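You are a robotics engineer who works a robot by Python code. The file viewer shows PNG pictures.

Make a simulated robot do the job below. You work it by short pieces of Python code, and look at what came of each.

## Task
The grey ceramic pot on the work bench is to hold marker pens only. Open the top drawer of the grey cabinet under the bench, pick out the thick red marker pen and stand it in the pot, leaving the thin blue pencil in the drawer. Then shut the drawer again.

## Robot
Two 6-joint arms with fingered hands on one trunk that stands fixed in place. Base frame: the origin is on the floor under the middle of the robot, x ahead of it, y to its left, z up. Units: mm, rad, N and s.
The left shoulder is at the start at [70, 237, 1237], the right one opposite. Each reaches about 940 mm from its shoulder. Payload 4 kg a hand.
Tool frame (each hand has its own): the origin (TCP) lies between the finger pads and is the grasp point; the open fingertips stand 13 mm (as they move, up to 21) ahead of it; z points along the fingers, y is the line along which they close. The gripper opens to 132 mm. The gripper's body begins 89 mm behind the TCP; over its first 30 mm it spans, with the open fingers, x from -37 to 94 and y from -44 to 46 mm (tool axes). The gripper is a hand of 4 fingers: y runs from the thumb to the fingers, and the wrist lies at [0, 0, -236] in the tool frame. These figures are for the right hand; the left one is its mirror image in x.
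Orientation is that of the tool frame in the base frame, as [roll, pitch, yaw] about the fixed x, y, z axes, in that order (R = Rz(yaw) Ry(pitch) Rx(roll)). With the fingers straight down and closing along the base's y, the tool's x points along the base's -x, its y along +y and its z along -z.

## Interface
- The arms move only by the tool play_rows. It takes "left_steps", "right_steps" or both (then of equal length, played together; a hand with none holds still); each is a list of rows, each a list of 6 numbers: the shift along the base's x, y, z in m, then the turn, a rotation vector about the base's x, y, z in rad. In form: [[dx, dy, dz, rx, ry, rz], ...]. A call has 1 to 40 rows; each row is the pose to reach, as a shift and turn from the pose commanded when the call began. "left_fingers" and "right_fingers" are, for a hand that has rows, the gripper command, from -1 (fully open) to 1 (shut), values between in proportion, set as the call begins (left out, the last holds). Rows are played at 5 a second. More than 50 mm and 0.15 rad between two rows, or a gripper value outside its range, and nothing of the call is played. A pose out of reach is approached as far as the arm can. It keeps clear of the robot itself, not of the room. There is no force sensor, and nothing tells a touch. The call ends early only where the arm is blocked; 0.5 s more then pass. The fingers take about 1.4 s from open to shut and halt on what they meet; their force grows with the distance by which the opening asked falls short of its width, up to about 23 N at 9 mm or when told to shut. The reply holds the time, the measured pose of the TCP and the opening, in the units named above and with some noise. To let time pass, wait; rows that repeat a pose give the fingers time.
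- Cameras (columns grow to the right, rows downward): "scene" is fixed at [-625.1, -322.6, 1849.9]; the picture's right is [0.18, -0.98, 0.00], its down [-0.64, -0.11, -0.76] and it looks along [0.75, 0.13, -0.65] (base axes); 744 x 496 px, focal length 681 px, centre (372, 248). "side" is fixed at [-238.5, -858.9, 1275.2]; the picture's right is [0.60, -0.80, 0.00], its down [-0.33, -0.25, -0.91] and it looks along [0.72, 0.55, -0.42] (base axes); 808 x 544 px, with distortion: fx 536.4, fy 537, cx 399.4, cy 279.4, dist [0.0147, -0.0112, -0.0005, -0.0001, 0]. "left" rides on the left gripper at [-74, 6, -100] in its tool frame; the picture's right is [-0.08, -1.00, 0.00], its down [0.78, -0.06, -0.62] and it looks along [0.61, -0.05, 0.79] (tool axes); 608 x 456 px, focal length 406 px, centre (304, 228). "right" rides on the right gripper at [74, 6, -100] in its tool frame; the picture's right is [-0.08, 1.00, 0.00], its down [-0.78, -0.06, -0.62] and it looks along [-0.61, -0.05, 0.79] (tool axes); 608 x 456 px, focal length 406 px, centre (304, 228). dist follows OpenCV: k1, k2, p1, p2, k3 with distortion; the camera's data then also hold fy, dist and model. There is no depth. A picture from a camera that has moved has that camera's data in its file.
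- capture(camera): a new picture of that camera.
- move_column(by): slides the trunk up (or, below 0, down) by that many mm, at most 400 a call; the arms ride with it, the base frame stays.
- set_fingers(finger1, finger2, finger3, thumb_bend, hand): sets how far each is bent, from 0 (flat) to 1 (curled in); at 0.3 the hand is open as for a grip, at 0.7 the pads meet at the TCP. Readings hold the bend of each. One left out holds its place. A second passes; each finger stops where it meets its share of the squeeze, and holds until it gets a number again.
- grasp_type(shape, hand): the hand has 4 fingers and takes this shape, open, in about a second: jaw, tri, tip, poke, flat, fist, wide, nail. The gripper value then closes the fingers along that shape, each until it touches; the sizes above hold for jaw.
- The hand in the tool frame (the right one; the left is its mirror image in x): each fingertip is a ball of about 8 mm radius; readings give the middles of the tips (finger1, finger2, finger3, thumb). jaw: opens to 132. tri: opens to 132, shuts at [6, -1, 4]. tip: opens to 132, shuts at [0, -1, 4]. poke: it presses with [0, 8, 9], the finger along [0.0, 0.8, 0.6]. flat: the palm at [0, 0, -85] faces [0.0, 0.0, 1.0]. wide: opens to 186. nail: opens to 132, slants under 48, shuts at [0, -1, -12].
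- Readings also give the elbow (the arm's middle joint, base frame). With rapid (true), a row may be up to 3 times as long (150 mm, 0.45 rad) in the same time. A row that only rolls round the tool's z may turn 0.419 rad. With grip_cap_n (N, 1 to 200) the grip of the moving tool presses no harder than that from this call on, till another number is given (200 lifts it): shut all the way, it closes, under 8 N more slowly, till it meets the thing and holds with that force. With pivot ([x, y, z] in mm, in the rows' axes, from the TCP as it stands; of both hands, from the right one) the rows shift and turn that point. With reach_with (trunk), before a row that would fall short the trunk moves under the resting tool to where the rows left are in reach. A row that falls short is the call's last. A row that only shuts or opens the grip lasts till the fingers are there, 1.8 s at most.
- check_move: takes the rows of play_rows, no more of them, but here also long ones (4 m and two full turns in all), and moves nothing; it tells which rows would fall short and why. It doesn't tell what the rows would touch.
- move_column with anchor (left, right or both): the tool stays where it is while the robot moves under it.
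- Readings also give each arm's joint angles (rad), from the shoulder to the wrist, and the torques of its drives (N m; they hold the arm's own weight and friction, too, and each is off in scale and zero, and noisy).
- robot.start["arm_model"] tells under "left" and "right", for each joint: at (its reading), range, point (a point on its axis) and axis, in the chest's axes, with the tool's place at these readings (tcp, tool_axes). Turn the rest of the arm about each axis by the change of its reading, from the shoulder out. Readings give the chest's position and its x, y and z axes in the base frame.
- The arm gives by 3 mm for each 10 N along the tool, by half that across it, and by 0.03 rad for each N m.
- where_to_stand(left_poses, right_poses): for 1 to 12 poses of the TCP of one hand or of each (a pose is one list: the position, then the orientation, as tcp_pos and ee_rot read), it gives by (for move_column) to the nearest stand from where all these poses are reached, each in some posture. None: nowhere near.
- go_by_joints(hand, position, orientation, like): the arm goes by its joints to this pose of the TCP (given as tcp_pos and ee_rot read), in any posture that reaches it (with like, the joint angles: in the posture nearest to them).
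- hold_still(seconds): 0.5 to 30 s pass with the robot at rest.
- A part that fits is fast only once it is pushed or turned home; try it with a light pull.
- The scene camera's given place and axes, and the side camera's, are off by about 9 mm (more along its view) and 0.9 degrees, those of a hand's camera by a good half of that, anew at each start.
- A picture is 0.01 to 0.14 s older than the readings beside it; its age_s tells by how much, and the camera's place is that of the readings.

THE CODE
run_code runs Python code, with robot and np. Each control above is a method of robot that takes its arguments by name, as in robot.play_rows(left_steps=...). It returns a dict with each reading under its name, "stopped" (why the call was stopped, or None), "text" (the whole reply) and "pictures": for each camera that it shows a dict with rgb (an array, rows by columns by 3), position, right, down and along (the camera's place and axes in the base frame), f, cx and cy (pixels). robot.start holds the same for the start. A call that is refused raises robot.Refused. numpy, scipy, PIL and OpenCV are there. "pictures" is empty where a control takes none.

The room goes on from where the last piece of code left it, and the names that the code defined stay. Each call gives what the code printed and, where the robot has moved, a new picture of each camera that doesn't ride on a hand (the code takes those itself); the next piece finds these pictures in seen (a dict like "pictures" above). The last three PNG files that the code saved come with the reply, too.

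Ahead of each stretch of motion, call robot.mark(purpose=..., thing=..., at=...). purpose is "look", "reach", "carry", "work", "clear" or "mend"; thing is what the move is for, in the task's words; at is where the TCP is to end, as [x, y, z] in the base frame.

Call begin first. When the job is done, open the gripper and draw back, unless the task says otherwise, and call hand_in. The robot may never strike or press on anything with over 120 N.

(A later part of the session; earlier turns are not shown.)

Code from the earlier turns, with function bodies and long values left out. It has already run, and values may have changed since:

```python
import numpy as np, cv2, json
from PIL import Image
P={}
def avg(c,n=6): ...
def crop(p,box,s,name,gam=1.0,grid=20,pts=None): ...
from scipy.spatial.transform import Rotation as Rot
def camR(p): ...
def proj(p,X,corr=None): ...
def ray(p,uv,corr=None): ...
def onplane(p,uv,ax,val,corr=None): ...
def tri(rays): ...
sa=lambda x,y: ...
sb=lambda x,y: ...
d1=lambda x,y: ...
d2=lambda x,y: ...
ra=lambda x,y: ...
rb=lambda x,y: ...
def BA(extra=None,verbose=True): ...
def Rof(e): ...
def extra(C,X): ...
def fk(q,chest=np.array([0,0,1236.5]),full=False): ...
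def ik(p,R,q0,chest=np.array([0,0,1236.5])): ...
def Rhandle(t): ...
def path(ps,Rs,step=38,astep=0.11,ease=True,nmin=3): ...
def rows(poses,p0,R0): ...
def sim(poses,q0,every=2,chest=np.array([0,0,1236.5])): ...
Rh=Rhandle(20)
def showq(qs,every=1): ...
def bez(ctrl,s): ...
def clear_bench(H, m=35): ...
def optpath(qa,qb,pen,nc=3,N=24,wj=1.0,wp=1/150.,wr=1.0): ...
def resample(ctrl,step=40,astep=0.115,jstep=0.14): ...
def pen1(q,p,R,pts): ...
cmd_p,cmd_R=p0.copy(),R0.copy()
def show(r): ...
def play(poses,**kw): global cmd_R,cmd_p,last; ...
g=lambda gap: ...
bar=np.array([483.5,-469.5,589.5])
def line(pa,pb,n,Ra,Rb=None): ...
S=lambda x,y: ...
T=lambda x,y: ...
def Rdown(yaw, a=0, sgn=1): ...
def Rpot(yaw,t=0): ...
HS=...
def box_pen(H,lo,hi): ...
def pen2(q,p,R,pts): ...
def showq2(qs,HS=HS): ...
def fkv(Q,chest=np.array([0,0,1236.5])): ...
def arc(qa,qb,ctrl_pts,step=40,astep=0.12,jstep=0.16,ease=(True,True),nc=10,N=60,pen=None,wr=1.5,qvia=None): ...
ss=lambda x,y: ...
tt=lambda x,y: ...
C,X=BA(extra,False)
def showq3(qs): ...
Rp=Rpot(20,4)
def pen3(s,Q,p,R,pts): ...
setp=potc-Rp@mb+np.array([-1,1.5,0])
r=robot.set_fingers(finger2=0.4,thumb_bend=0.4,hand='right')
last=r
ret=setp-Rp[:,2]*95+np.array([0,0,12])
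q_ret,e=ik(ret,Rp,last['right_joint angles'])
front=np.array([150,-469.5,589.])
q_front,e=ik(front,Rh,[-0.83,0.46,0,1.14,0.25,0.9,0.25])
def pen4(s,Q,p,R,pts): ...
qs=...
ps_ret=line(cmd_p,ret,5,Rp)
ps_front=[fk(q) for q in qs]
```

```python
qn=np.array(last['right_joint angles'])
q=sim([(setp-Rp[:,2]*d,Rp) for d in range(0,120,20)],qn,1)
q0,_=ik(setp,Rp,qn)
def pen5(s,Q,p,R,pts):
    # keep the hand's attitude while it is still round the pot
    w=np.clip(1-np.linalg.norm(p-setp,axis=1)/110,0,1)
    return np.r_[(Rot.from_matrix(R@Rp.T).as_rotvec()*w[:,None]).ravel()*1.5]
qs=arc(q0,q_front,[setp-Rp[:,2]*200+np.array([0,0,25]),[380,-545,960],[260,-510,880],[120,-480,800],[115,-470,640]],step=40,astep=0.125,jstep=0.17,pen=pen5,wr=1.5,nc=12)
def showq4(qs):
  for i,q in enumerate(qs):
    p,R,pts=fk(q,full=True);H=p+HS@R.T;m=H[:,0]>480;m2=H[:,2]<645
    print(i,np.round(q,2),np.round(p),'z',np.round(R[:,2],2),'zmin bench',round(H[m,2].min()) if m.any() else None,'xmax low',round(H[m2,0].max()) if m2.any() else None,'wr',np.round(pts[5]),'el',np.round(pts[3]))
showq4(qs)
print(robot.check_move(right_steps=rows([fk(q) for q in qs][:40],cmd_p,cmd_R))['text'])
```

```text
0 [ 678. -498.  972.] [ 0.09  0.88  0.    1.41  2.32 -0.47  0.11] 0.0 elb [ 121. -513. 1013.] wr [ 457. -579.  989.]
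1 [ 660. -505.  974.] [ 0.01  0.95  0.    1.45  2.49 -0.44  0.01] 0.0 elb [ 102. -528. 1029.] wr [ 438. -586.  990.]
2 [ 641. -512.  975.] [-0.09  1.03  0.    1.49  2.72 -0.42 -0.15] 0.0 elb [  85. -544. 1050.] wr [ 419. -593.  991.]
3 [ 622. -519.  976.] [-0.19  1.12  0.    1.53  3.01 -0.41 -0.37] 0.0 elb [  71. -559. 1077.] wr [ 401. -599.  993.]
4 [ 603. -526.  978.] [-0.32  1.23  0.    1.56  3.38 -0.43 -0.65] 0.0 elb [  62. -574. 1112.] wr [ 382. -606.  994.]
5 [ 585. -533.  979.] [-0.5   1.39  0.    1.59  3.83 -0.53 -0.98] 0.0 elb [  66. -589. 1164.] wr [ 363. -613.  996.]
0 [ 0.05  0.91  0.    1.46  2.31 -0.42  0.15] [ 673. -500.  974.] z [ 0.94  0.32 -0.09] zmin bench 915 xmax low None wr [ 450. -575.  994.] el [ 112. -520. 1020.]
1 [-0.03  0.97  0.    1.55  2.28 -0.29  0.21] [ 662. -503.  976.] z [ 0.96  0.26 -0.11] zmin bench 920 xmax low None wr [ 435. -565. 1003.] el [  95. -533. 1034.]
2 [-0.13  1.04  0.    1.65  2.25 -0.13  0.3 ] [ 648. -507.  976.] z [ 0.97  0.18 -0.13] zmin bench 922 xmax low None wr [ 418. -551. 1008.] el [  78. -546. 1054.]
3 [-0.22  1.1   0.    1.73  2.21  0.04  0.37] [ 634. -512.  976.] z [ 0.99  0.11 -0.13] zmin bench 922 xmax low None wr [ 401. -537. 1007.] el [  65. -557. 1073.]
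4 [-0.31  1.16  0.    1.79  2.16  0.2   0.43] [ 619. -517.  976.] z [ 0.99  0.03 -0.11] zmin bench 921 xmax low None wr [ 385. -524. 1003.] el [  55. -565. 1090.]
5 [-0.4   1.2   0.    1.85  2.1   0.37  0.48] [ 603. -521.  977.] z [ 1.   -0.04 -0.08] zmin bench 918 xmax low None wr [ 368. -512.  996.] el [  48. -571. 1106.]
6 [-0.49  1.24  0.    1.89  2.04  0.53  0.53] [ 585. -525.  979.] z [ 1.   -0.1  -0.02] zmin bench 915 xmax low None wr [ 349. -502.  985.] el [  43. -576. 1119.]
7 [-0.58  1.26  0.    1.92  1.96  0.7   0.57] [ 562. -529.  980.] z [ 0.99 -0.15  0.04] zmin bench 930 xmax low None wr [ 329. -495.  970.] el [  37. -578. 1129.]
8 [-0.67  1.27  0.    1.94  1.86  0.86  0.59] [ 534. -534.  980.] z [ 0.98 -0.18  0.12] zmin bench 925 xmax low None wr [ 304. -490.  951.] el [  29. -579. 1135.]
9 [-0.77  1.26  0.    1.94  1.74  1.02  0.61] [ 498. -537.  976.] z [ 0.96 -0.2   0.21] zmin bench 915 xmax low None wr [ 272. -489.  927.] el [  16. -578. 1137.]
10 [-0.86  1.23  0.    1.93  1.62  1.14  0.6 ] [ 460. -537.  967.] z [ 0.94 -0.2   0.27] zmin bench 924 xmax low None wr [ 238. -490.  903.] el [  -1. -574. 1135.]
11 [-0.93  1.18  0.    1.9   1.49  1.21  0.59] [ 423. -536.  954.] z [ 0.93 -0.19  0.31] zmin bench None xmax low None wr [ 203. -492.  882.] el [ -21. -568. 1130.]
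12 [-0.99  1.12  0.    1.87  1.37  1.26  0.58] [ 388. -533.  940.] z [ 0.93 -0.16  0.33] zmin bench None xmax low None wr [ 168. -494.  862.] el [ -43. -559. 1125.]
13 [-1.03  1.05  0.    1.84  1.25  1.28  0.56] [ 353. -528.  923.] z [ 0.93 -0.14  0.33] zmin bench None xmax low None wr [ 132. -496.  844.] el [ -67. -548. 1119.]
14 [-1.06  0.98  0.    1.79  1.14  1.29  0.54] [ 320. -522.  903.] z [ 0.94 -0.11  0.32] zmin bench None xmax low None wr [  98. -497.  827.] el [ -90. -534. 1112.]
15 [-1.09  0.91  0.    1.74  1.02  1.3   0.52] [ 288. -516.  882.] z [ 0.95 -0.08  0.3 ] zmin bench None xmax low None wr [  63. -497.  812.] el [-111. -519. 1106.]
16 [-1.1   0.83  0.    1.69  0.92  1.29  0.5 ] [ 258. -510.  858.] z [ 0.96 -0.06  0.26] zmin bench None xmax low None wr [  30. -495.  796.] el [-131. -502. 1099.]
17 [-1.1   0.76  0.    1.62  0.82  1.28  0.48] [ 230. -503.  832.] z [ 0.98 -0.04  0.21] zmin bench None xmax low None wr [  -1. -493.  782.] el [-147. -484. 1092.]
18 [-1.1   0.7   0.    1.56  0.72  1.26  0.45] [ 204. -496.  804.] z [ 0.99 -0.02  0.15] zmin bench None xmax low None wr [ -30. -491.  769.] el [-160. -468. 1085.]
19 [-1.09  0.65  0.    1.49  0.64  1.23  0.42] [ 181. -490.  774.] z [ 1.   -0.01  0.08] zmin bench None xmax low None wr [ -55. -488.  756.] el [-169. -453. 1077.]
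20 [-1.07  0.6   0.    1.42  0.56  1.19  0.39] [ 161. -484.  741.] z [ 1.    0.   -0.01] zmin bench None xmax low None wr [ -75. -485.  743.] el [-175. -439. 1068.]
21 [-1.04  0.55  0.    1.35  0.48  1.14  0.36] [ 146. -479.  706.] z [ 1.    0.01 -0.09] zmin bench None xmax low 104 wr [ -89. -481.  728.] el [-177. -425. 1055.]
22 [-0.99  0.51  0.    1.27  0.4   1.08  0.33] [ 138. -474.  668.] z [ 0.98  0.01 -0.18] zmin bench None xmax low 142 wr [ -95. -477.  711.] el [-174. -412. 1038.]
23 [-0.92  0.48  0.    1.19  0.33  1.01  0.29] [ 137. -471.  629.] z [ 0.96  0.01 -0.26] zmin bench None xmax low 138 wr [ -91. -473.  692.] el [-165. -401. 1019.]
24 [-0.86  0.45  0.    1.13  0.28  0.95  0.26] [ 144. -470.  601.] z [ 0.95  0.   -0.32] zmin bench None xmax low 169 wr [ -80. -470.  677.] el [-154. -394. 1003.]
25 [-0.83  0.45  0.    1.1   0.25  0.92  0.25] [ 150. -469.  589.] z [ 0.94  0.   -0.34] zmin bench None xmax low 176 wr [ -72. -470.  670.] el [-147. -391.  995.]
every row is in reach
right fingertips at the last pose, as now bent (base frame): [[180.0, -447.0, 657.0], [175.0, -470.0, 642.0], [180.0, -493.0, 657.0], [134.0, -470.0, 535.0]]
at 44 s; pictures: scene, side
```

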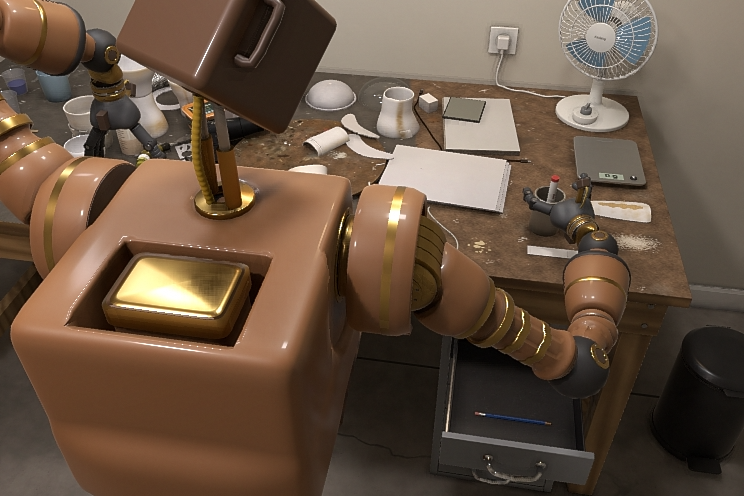

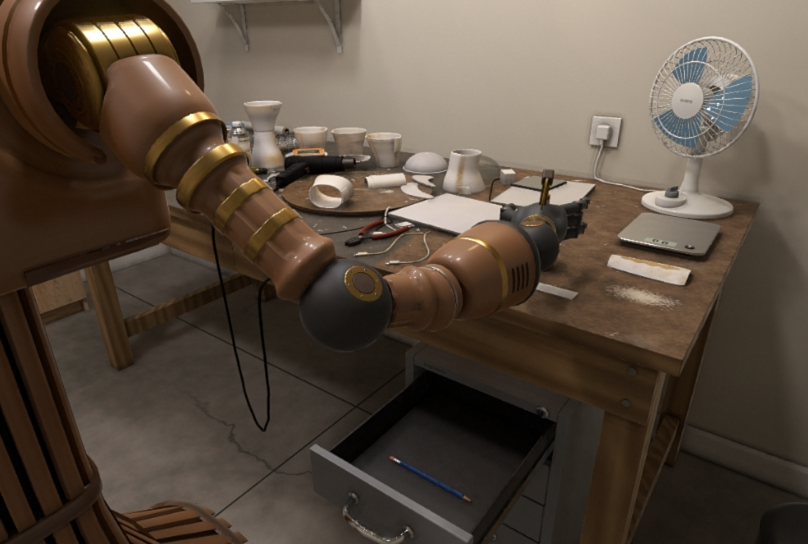

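```python
pp=[fk(q) for q in qs]
robot.mark(purpose='clear',thing='red marker pen',at=[float(v) for v in pp[5][0]])
r=play(pp[:6])
if r['stopped'] is None:
    robot.mark(purpose='reach',thing='top drawer',at=[float(v) for v in front])
    r=play(pp[6:],right_fingers=g(44),grip_cap_n=200)
P['r16']=avg('right',3);P['side16']=avg('side');P['scene16']=avg('scene')
crop(P['r16'],(0,0,608,456),2,'a.png',0.6,grid=50,pts=proj(P['r16'],np.array([X['hR']-[305,0,0],X['dBR']-[305,0,0],X['dTR']-[305,0,0],bar-[305,0,0]]),C['right']))
crop(P['side16'],(480,170,600,290),6,'b.png',0.8)
```

```text
t 45.3 stopped None
right_tcp_pos [604.7, -522.0, 977.1]
right_ee_rot [2.037, -1.405, 1.071]
right_finger_gap 118.3
right_bend [0.3, 0.4, 0.3, 0.38]
right_fingertips [[23.9, 74.1, 5.2], [0.2, 58.3, 4.4], [-22.3, 73.4, 5.0], [-0.4, -57.2, 2.9]]
right_joint angles [-0.394, 1.192, 0.0, 1.843, 2.093, 0.36, 0.485]
right_joint torques [6.92, 13.37, -0.98, 1.98, -0.2, 0.82, 0.03]
chest position [-0.0, 0.9, 1237.6]
err [ 1.5 -1.  -0.3] [ 0.004 -0.003 -0.003]
t 49.8 stopped None
right_tcp_pos [147.8, -470.1, 588.7]
right_ee_rot [1.917, -0.005, 1.571]
right_finger_gap 44.4
right_bend [0.57, 0.57, 0.57, 0.56]
right_fingertips [[23.3, 28.8, 5.7], [-0.1, 28.7, 5.1], [-23.6, 29.5, 4.6], [0.4, -31.4, 3.6]]
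right_joint angles [-0.822, 0.443, 0.0, 1.086, 0.241, 0.934, 0.26]
right_joint torques [-11.17, 5.19, -0.96, 0.0, 0.46, 1.04, 0.05]
chest position [-0.3, 1.1, 1237.6]
err [-2.2 -0.6 -0.3] [ 0.005 -0.003  0.   ]
at 50 s; pictures: scene, side, a.png, b.png
```

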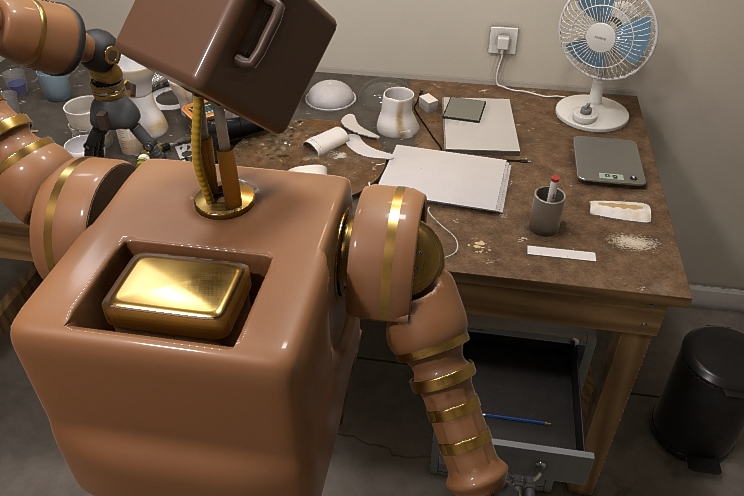

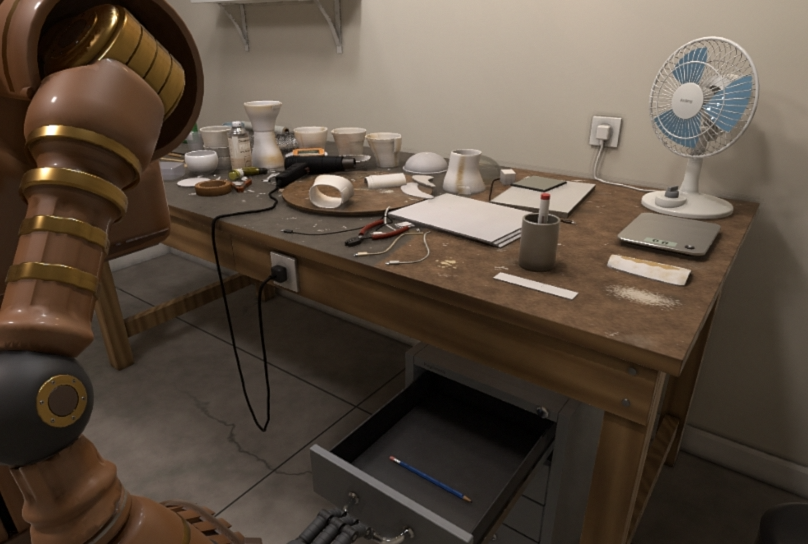

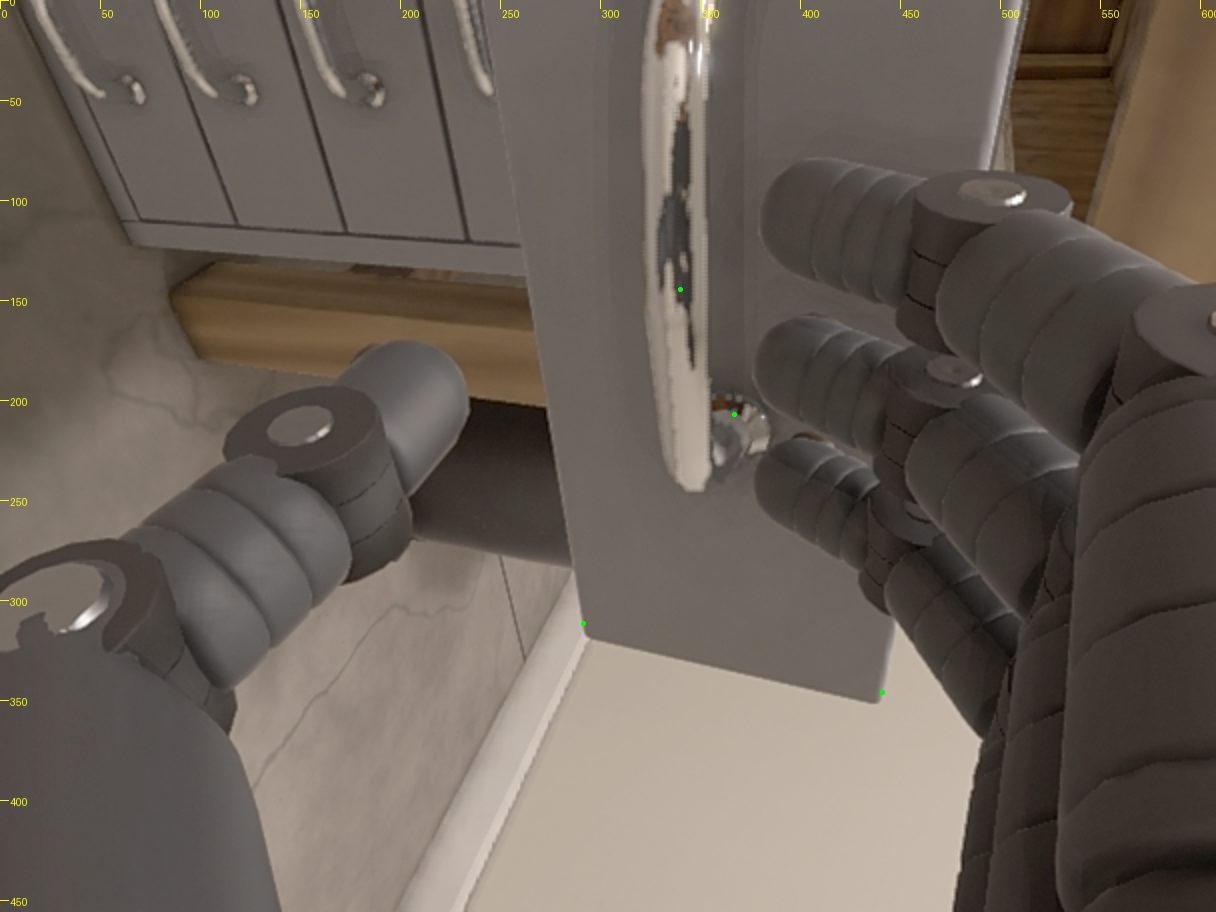

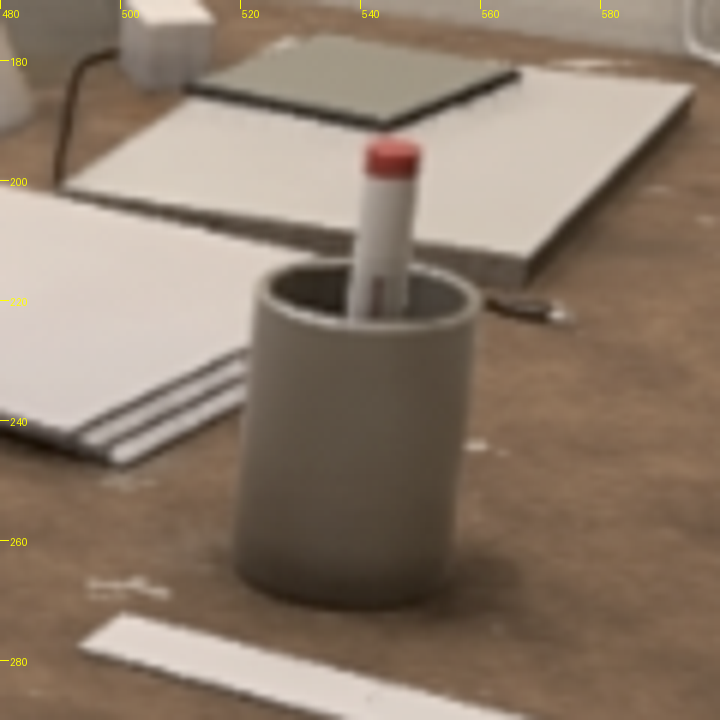

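```python
xs=[157,168,179,188,196,205,217,233,252,273,295,317,339,361,383,405,426,445,461,474,484,492,498,502,504]
zs=np.interp(xs,[150,190,600],[589,586,586])
shut=np.array([504,-469.5,586.])
robot.mark(purpose='work',thing='top drawer',at=[float(v) for v in shut])
r=play([(np.array([x,-469.5,z]),Rh) for x,z in zip(xs,zs)])
P['r17']=avg('right',3);P['side17']=avg('side');P['scene17']=avg('scene')
crop(P['r17'],(0,0,608,456),2,'a.png',0.6,grid=50,pts=proj(P['r17'],np.array([X['hR'],X['dBR'],X['dTR'],bar]),C['right']))
crop(P['side17'],(395,330,585,480),6,'b.png',0.6)
crop(P['scene17'],(430,300,610,420),7,'c.png',0.6)
```

```text
t 55.1 stopped None
right_tcp_pos [503.9, -469.0, 586.1]
right_ee_rot [1.917, -0.007, 1.572]
right_finger_gap 44.2
right_bend [0.56, 0.57, 0.56, 0.56]
right_fingertips [[22.8, 31.2, 5.2], [0.1, 29.5, 5.1], [-23.6, 29.5, 4.6], [0.4, -31.4, 3.6]]
right_joint angles [-0.138, 0.412, 0.0, 0.941, -0.202, 0.447, 0.592]
right_joint torques [5.55, 7.0, -1.01, 4.11, 0.34, 0.87, 0.09]
chest position [-0.2, 1.0, 1237.6]
err [-0.1  0.5  0.1] [ 0.007 -0.003  0.001]
at 55 s; pictures: scene, side, a.png, b.png, c.png
```

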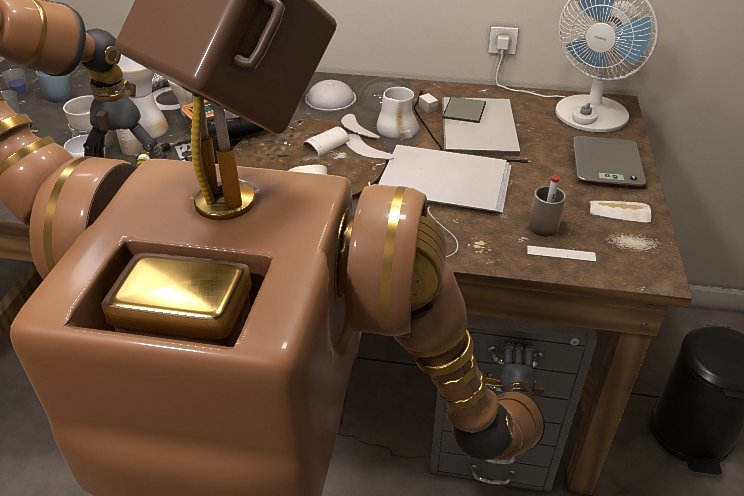

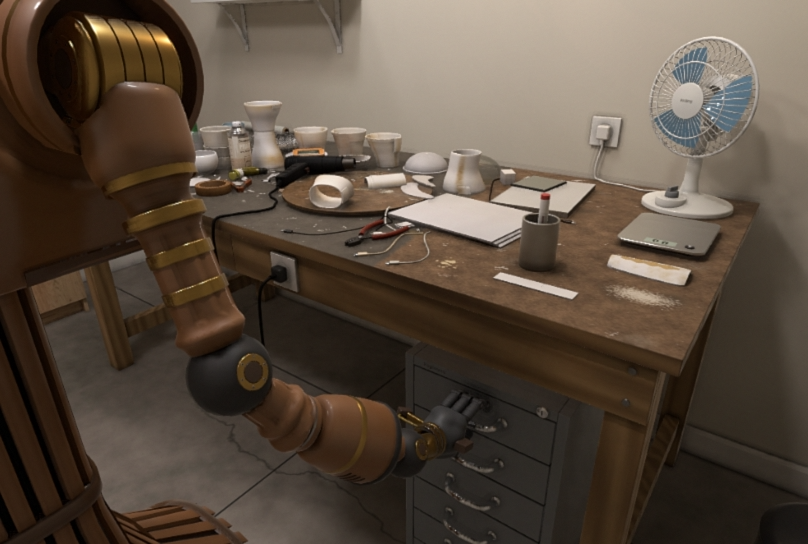

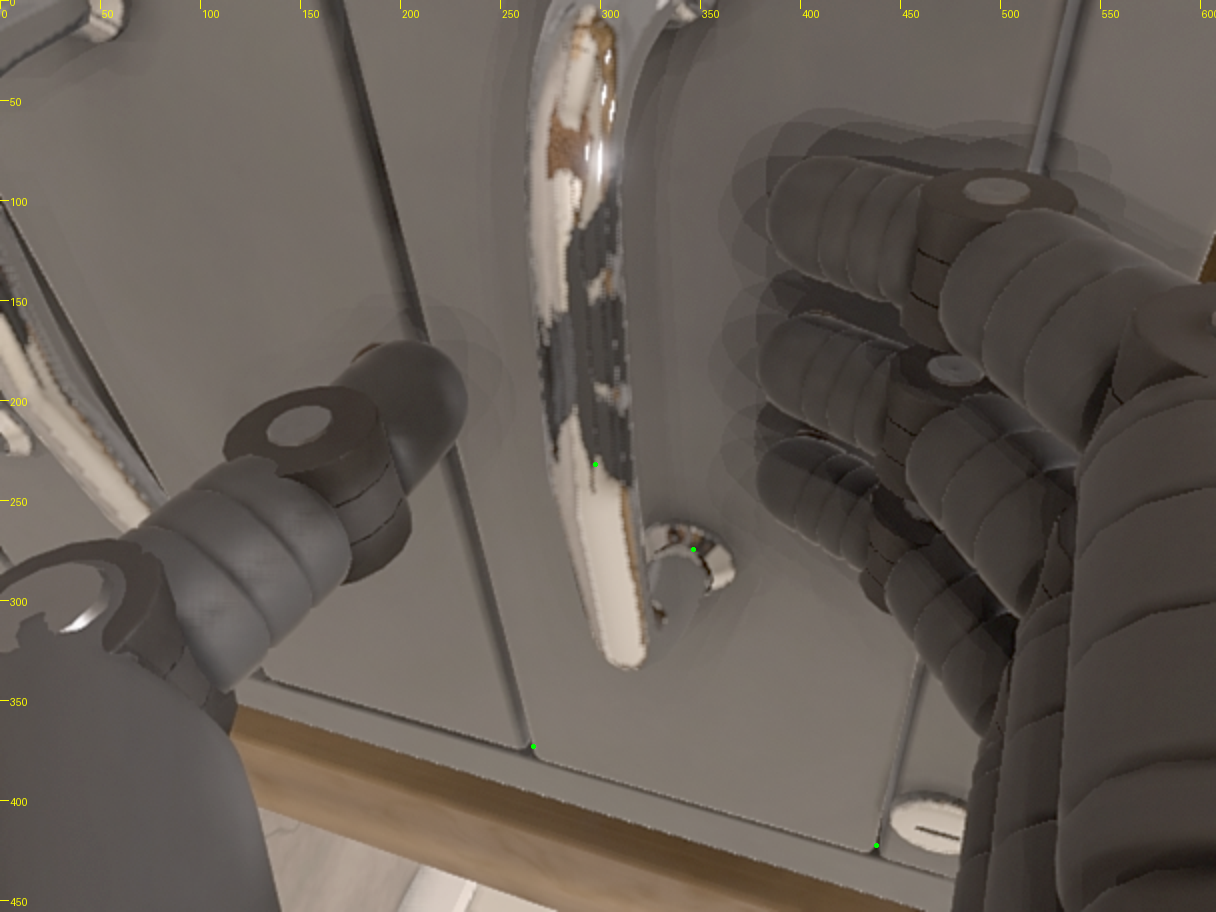

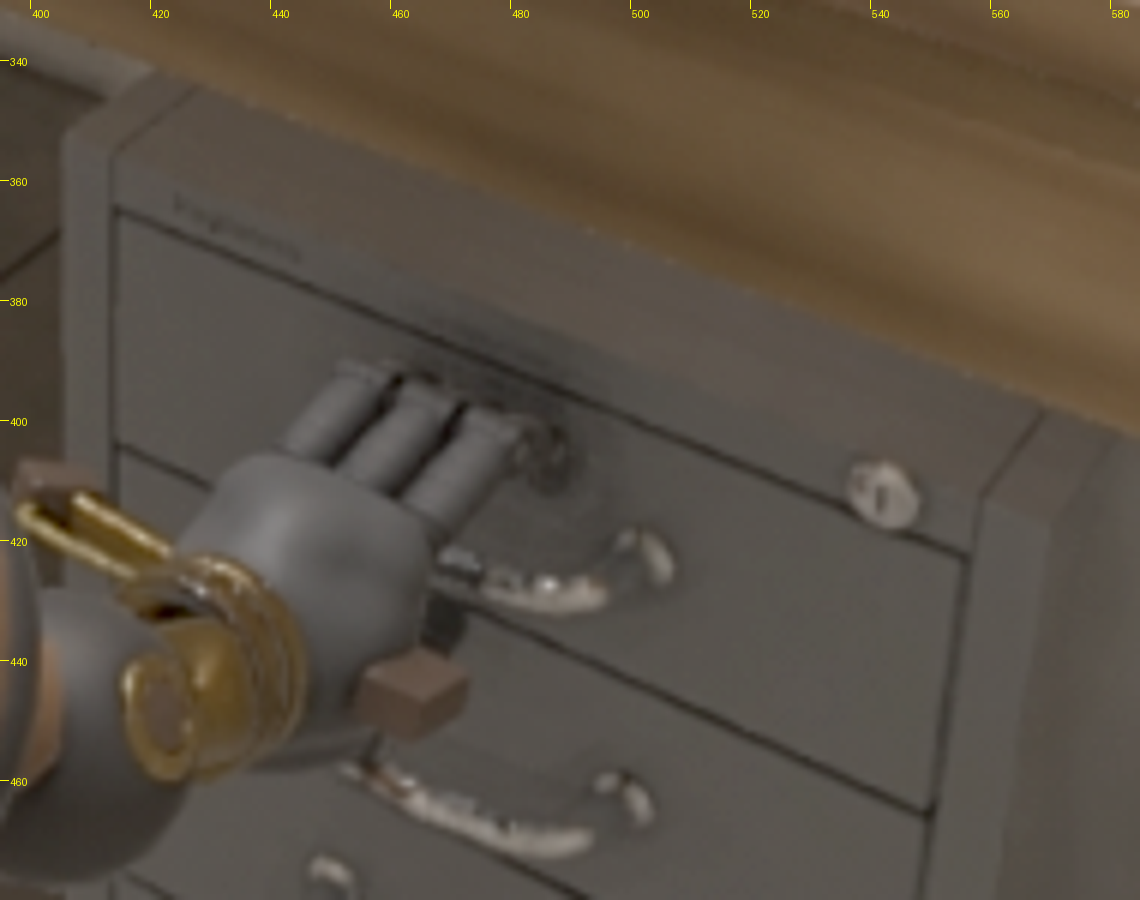

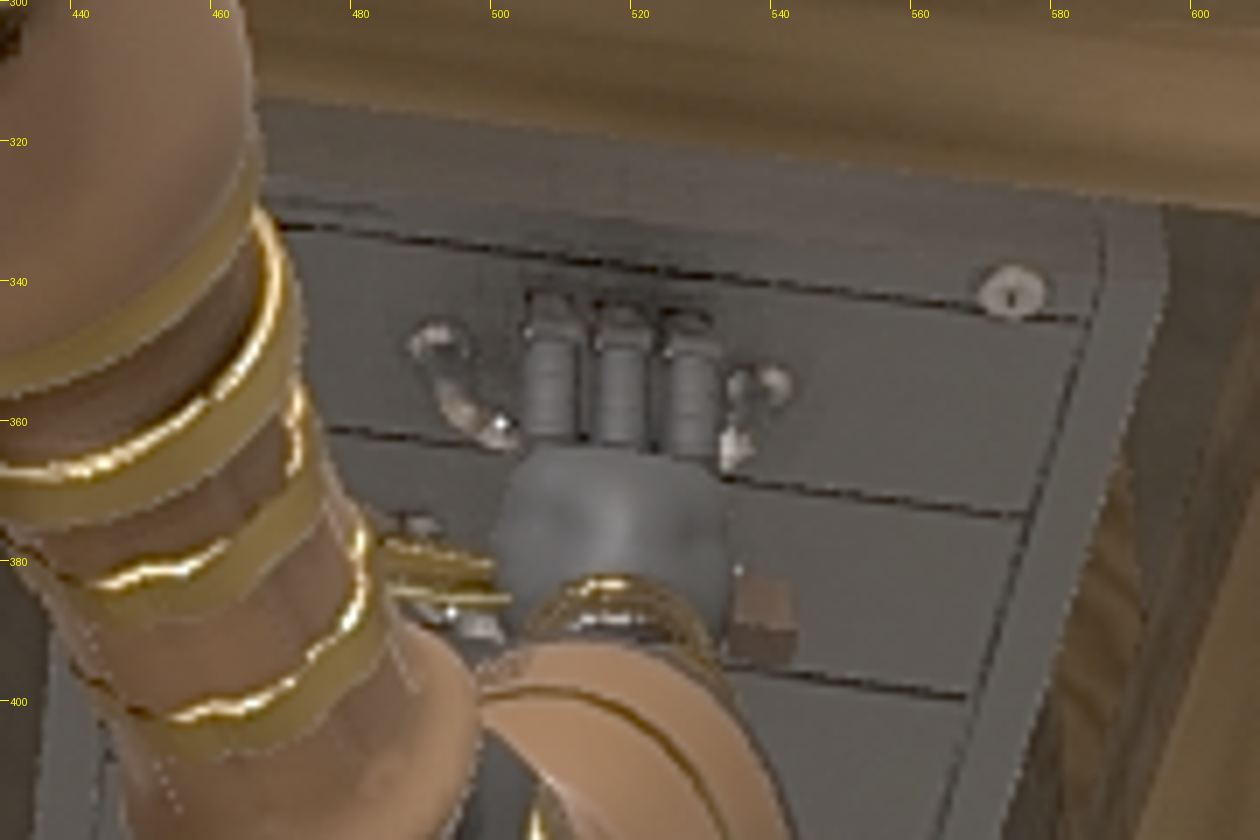

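```python
home=shut+np.array([3,0,0])
robot.mark(purpose='work',thing='top drawer',at=[float(v) for v in home])
r=play([(shut+np.array([2,0,0]),Rh),(home,Rh)])
P['r18']=avg('right',2)
end=np.array([350,-470,630.])
robot.mark(purpose='clear',thing='top drawer',at=[float(v) for v in end])
mid=np.array([455,-469.5,592.])
r=play([(home+(mid-home)*s,Rh) for s in (.2,.55,1)])
r=play(line(mid,end,6,Rh),right_fingers=-1)
P['side19']=avg('side');P['scene19']=avg('scene');P['r19']=avg('right',3)
crop(P['r19'],(0,0,608,456),2,'a.png',0.6,grid=50)
crop(P['side19'],(395,170,620,480),4,'b.png',0.7)
def shift(a,b,box):
    A=cv2.cvtColor(a['rgb'],cv2.COLOR_RGB2GRAY)[box[1]:box[3],box[0]:box[2]].astype(np.float32)
    B=cv2.cvtColor(b['rgb'],cv2.COLOR_RGB2GRAY)[box[1]:box[3],box[0]:box[2]].astype(np.float32)
    w=np.eye(2,3,dtype=np.float32);cv2.findTransformECC(A,B,w,cv2.MOTION_TRANSLATION,(3,100,1e-6),None,1);return np.round(w[:,2],2)
print('handle',shift(P['side'],P['side19'],(465,412,515,436)),'pot',shift(P['side'],P['side19'],(512,228,566,276)))
d=np.abs(P['side19']['rgb'].astype(float)-P['side']['rgb']).max(2)
Image.fromarray(np.clip(d*5,0,255).astype(np.uint8)).save('c.png')
```

```text
t 55.6 stopped None
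right_tcp_pos [505.1, -469.9, 586.0]
right_ee_rot [1.919, -0.007, 1.572]
right_finger_gap 44.2
right_bend [0.57, 0.57, 0.57, 0.56]
right_fingertips [[22.8, 30.2, 5.0], [0.1, 29.5, 5.1], [-23.6, 29.5, 4.6], [0.4, -31.4, 3.6]]
right_joint angles [-0.136, 0.414, 0.0, 0.941, -0.206, 0.445, 0.595]
right_joint torques [6.91, 8.18, -1.16, 4.49, 0.42, 0.87, 0.11]
chest position [-0.3, 1.1, 1237.6]
err [-1.9 -0.4  0. ] [ 0.007 -0.001  0.001]
t 56.7 stopped None
right_tcp_pos [453.1, -471.0, 591.3]
right_ee_rot [1.921, -0.006, 1.573]
right_finger_gap 44.5
right_bend [0.57, 0.57, 0.57, 0.56]
right_fingertips [[22.8, 30.2, 5.0], [0.1, 29.5, 5.1], [-23.6, 29.5, 4.6], [0.4, -31.4, 3.6]]
right_joint angles [-0.291, 0.443, 0.0, 1.079, -0.066, 0.443, 0.506]
right_joint torques [2.41, 6.73, -1.08, 3.37, 0.31, 1.02, 0.02]
chest position [-0.4, 1.0, 1237.6]
err [-1.9 -1.5 -0.7] [0.006 0.001 0.002]
t 58.3 stopped None
right_tcp_pos [349.3, -470.9, 629.3]
right_ee_rot [1.923, -0.007, 1.572]
right_finger_gap 131.2
right_bend [0.3, 0.3, 0.3, 0.3]
right_fingertips [[23.0, 74.1, 4.6], [0.1, 74.2, 4.2], [-23.7, 73.9, 4.9], [0.2, -76.4, 2.8]]
right_joint angles [-0.642, 0.545, 0.0, 1.384, 0.333, 0.464, 0.23]
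right_joint torques [-3.03, 6.22, -1.04, 2.55, 0.22, 1.17, 0.04]
chest position [-0.2, 1.0, 1237.6]
err [-0.7 -0.9 -0.7] [0.007 0.003 0.001]
handle [-0.36  0.1 ] pot [ 0.01 -0.01]
at 58 s; pictures: scene, side, a.png, b.png, c.png
```

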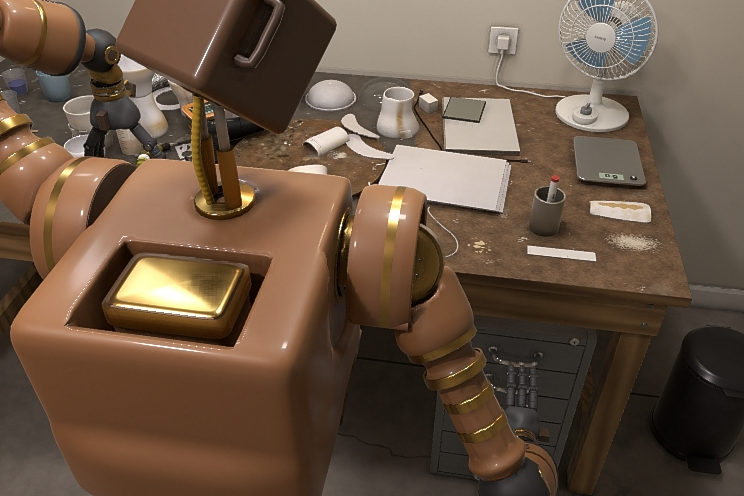

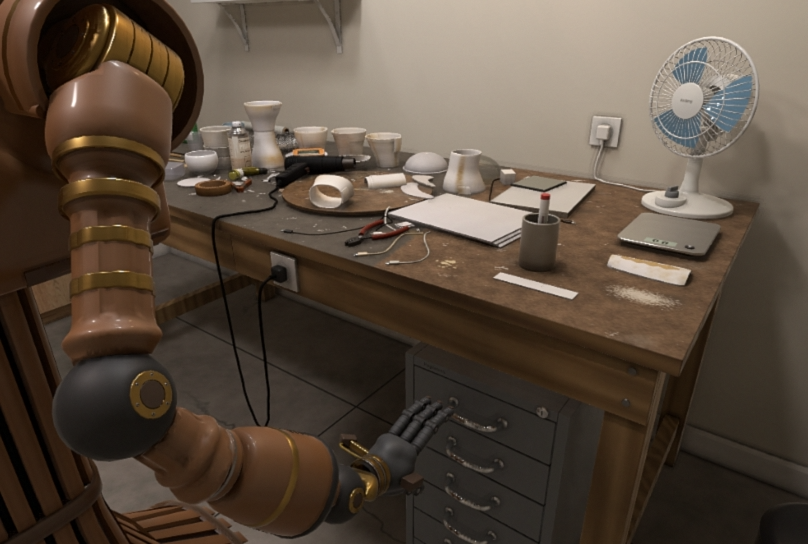

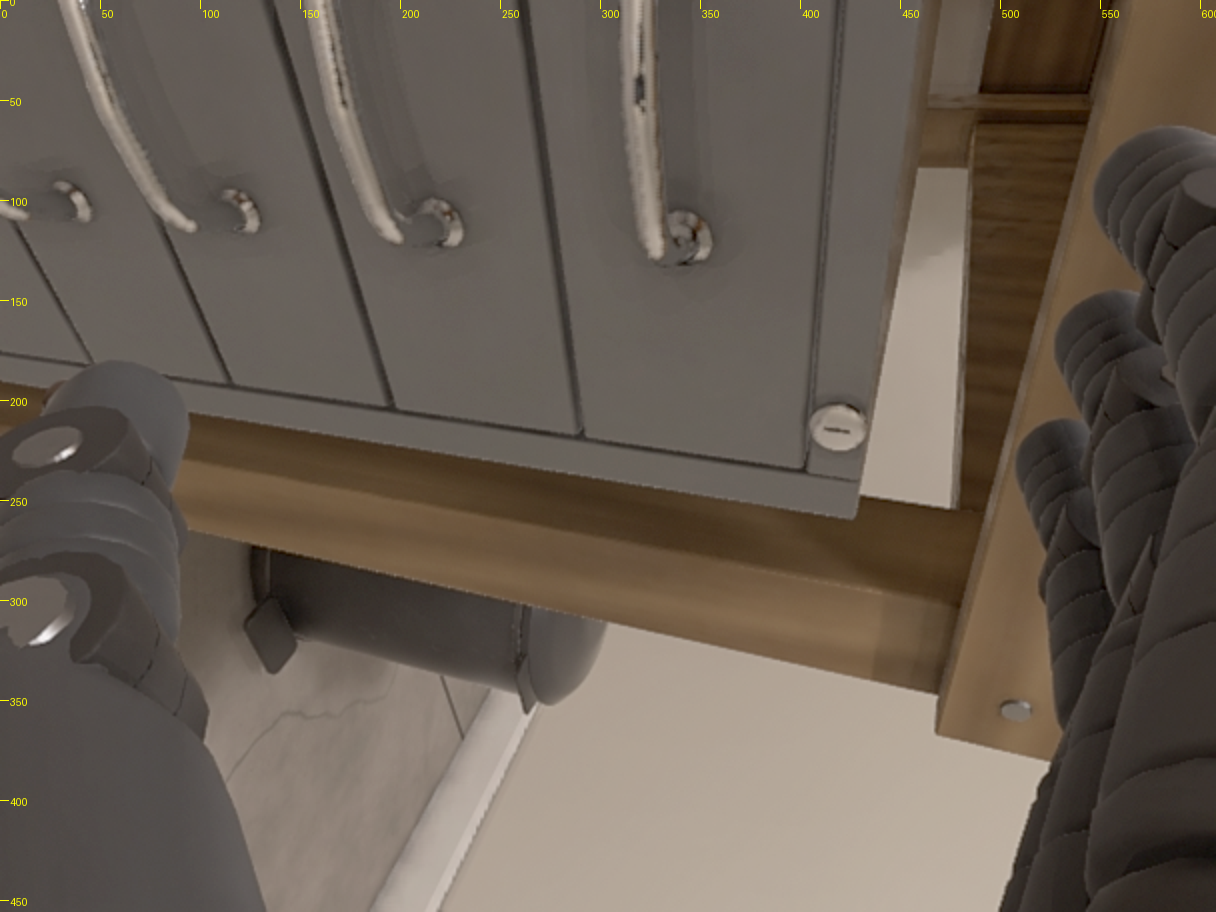

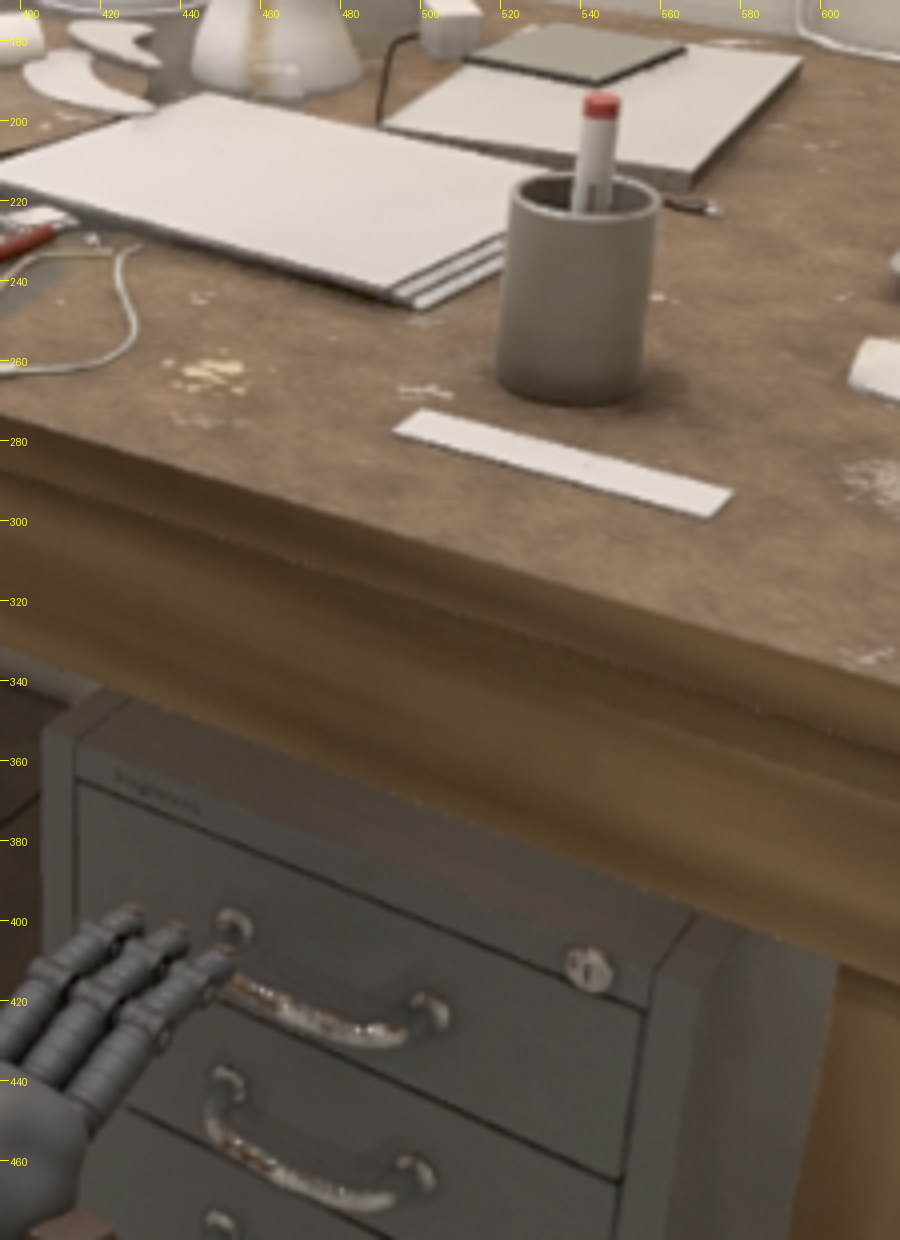

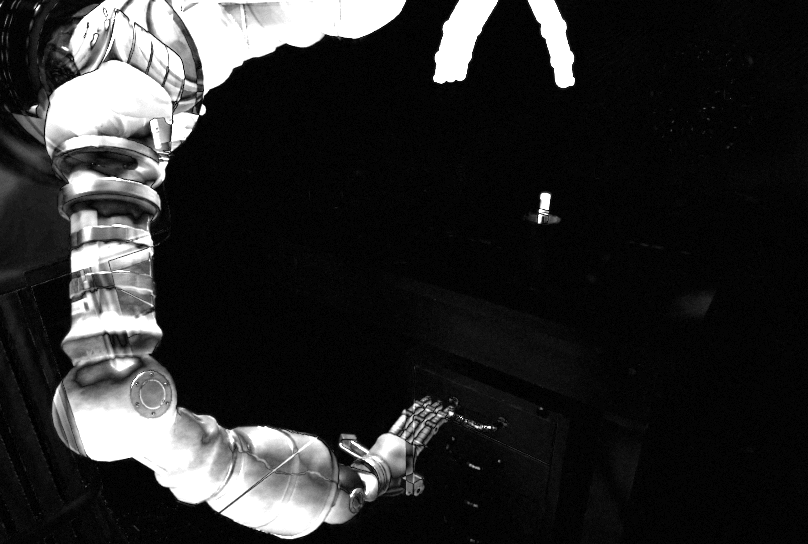

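Request:
hand_in()

```text
Handed in.
```

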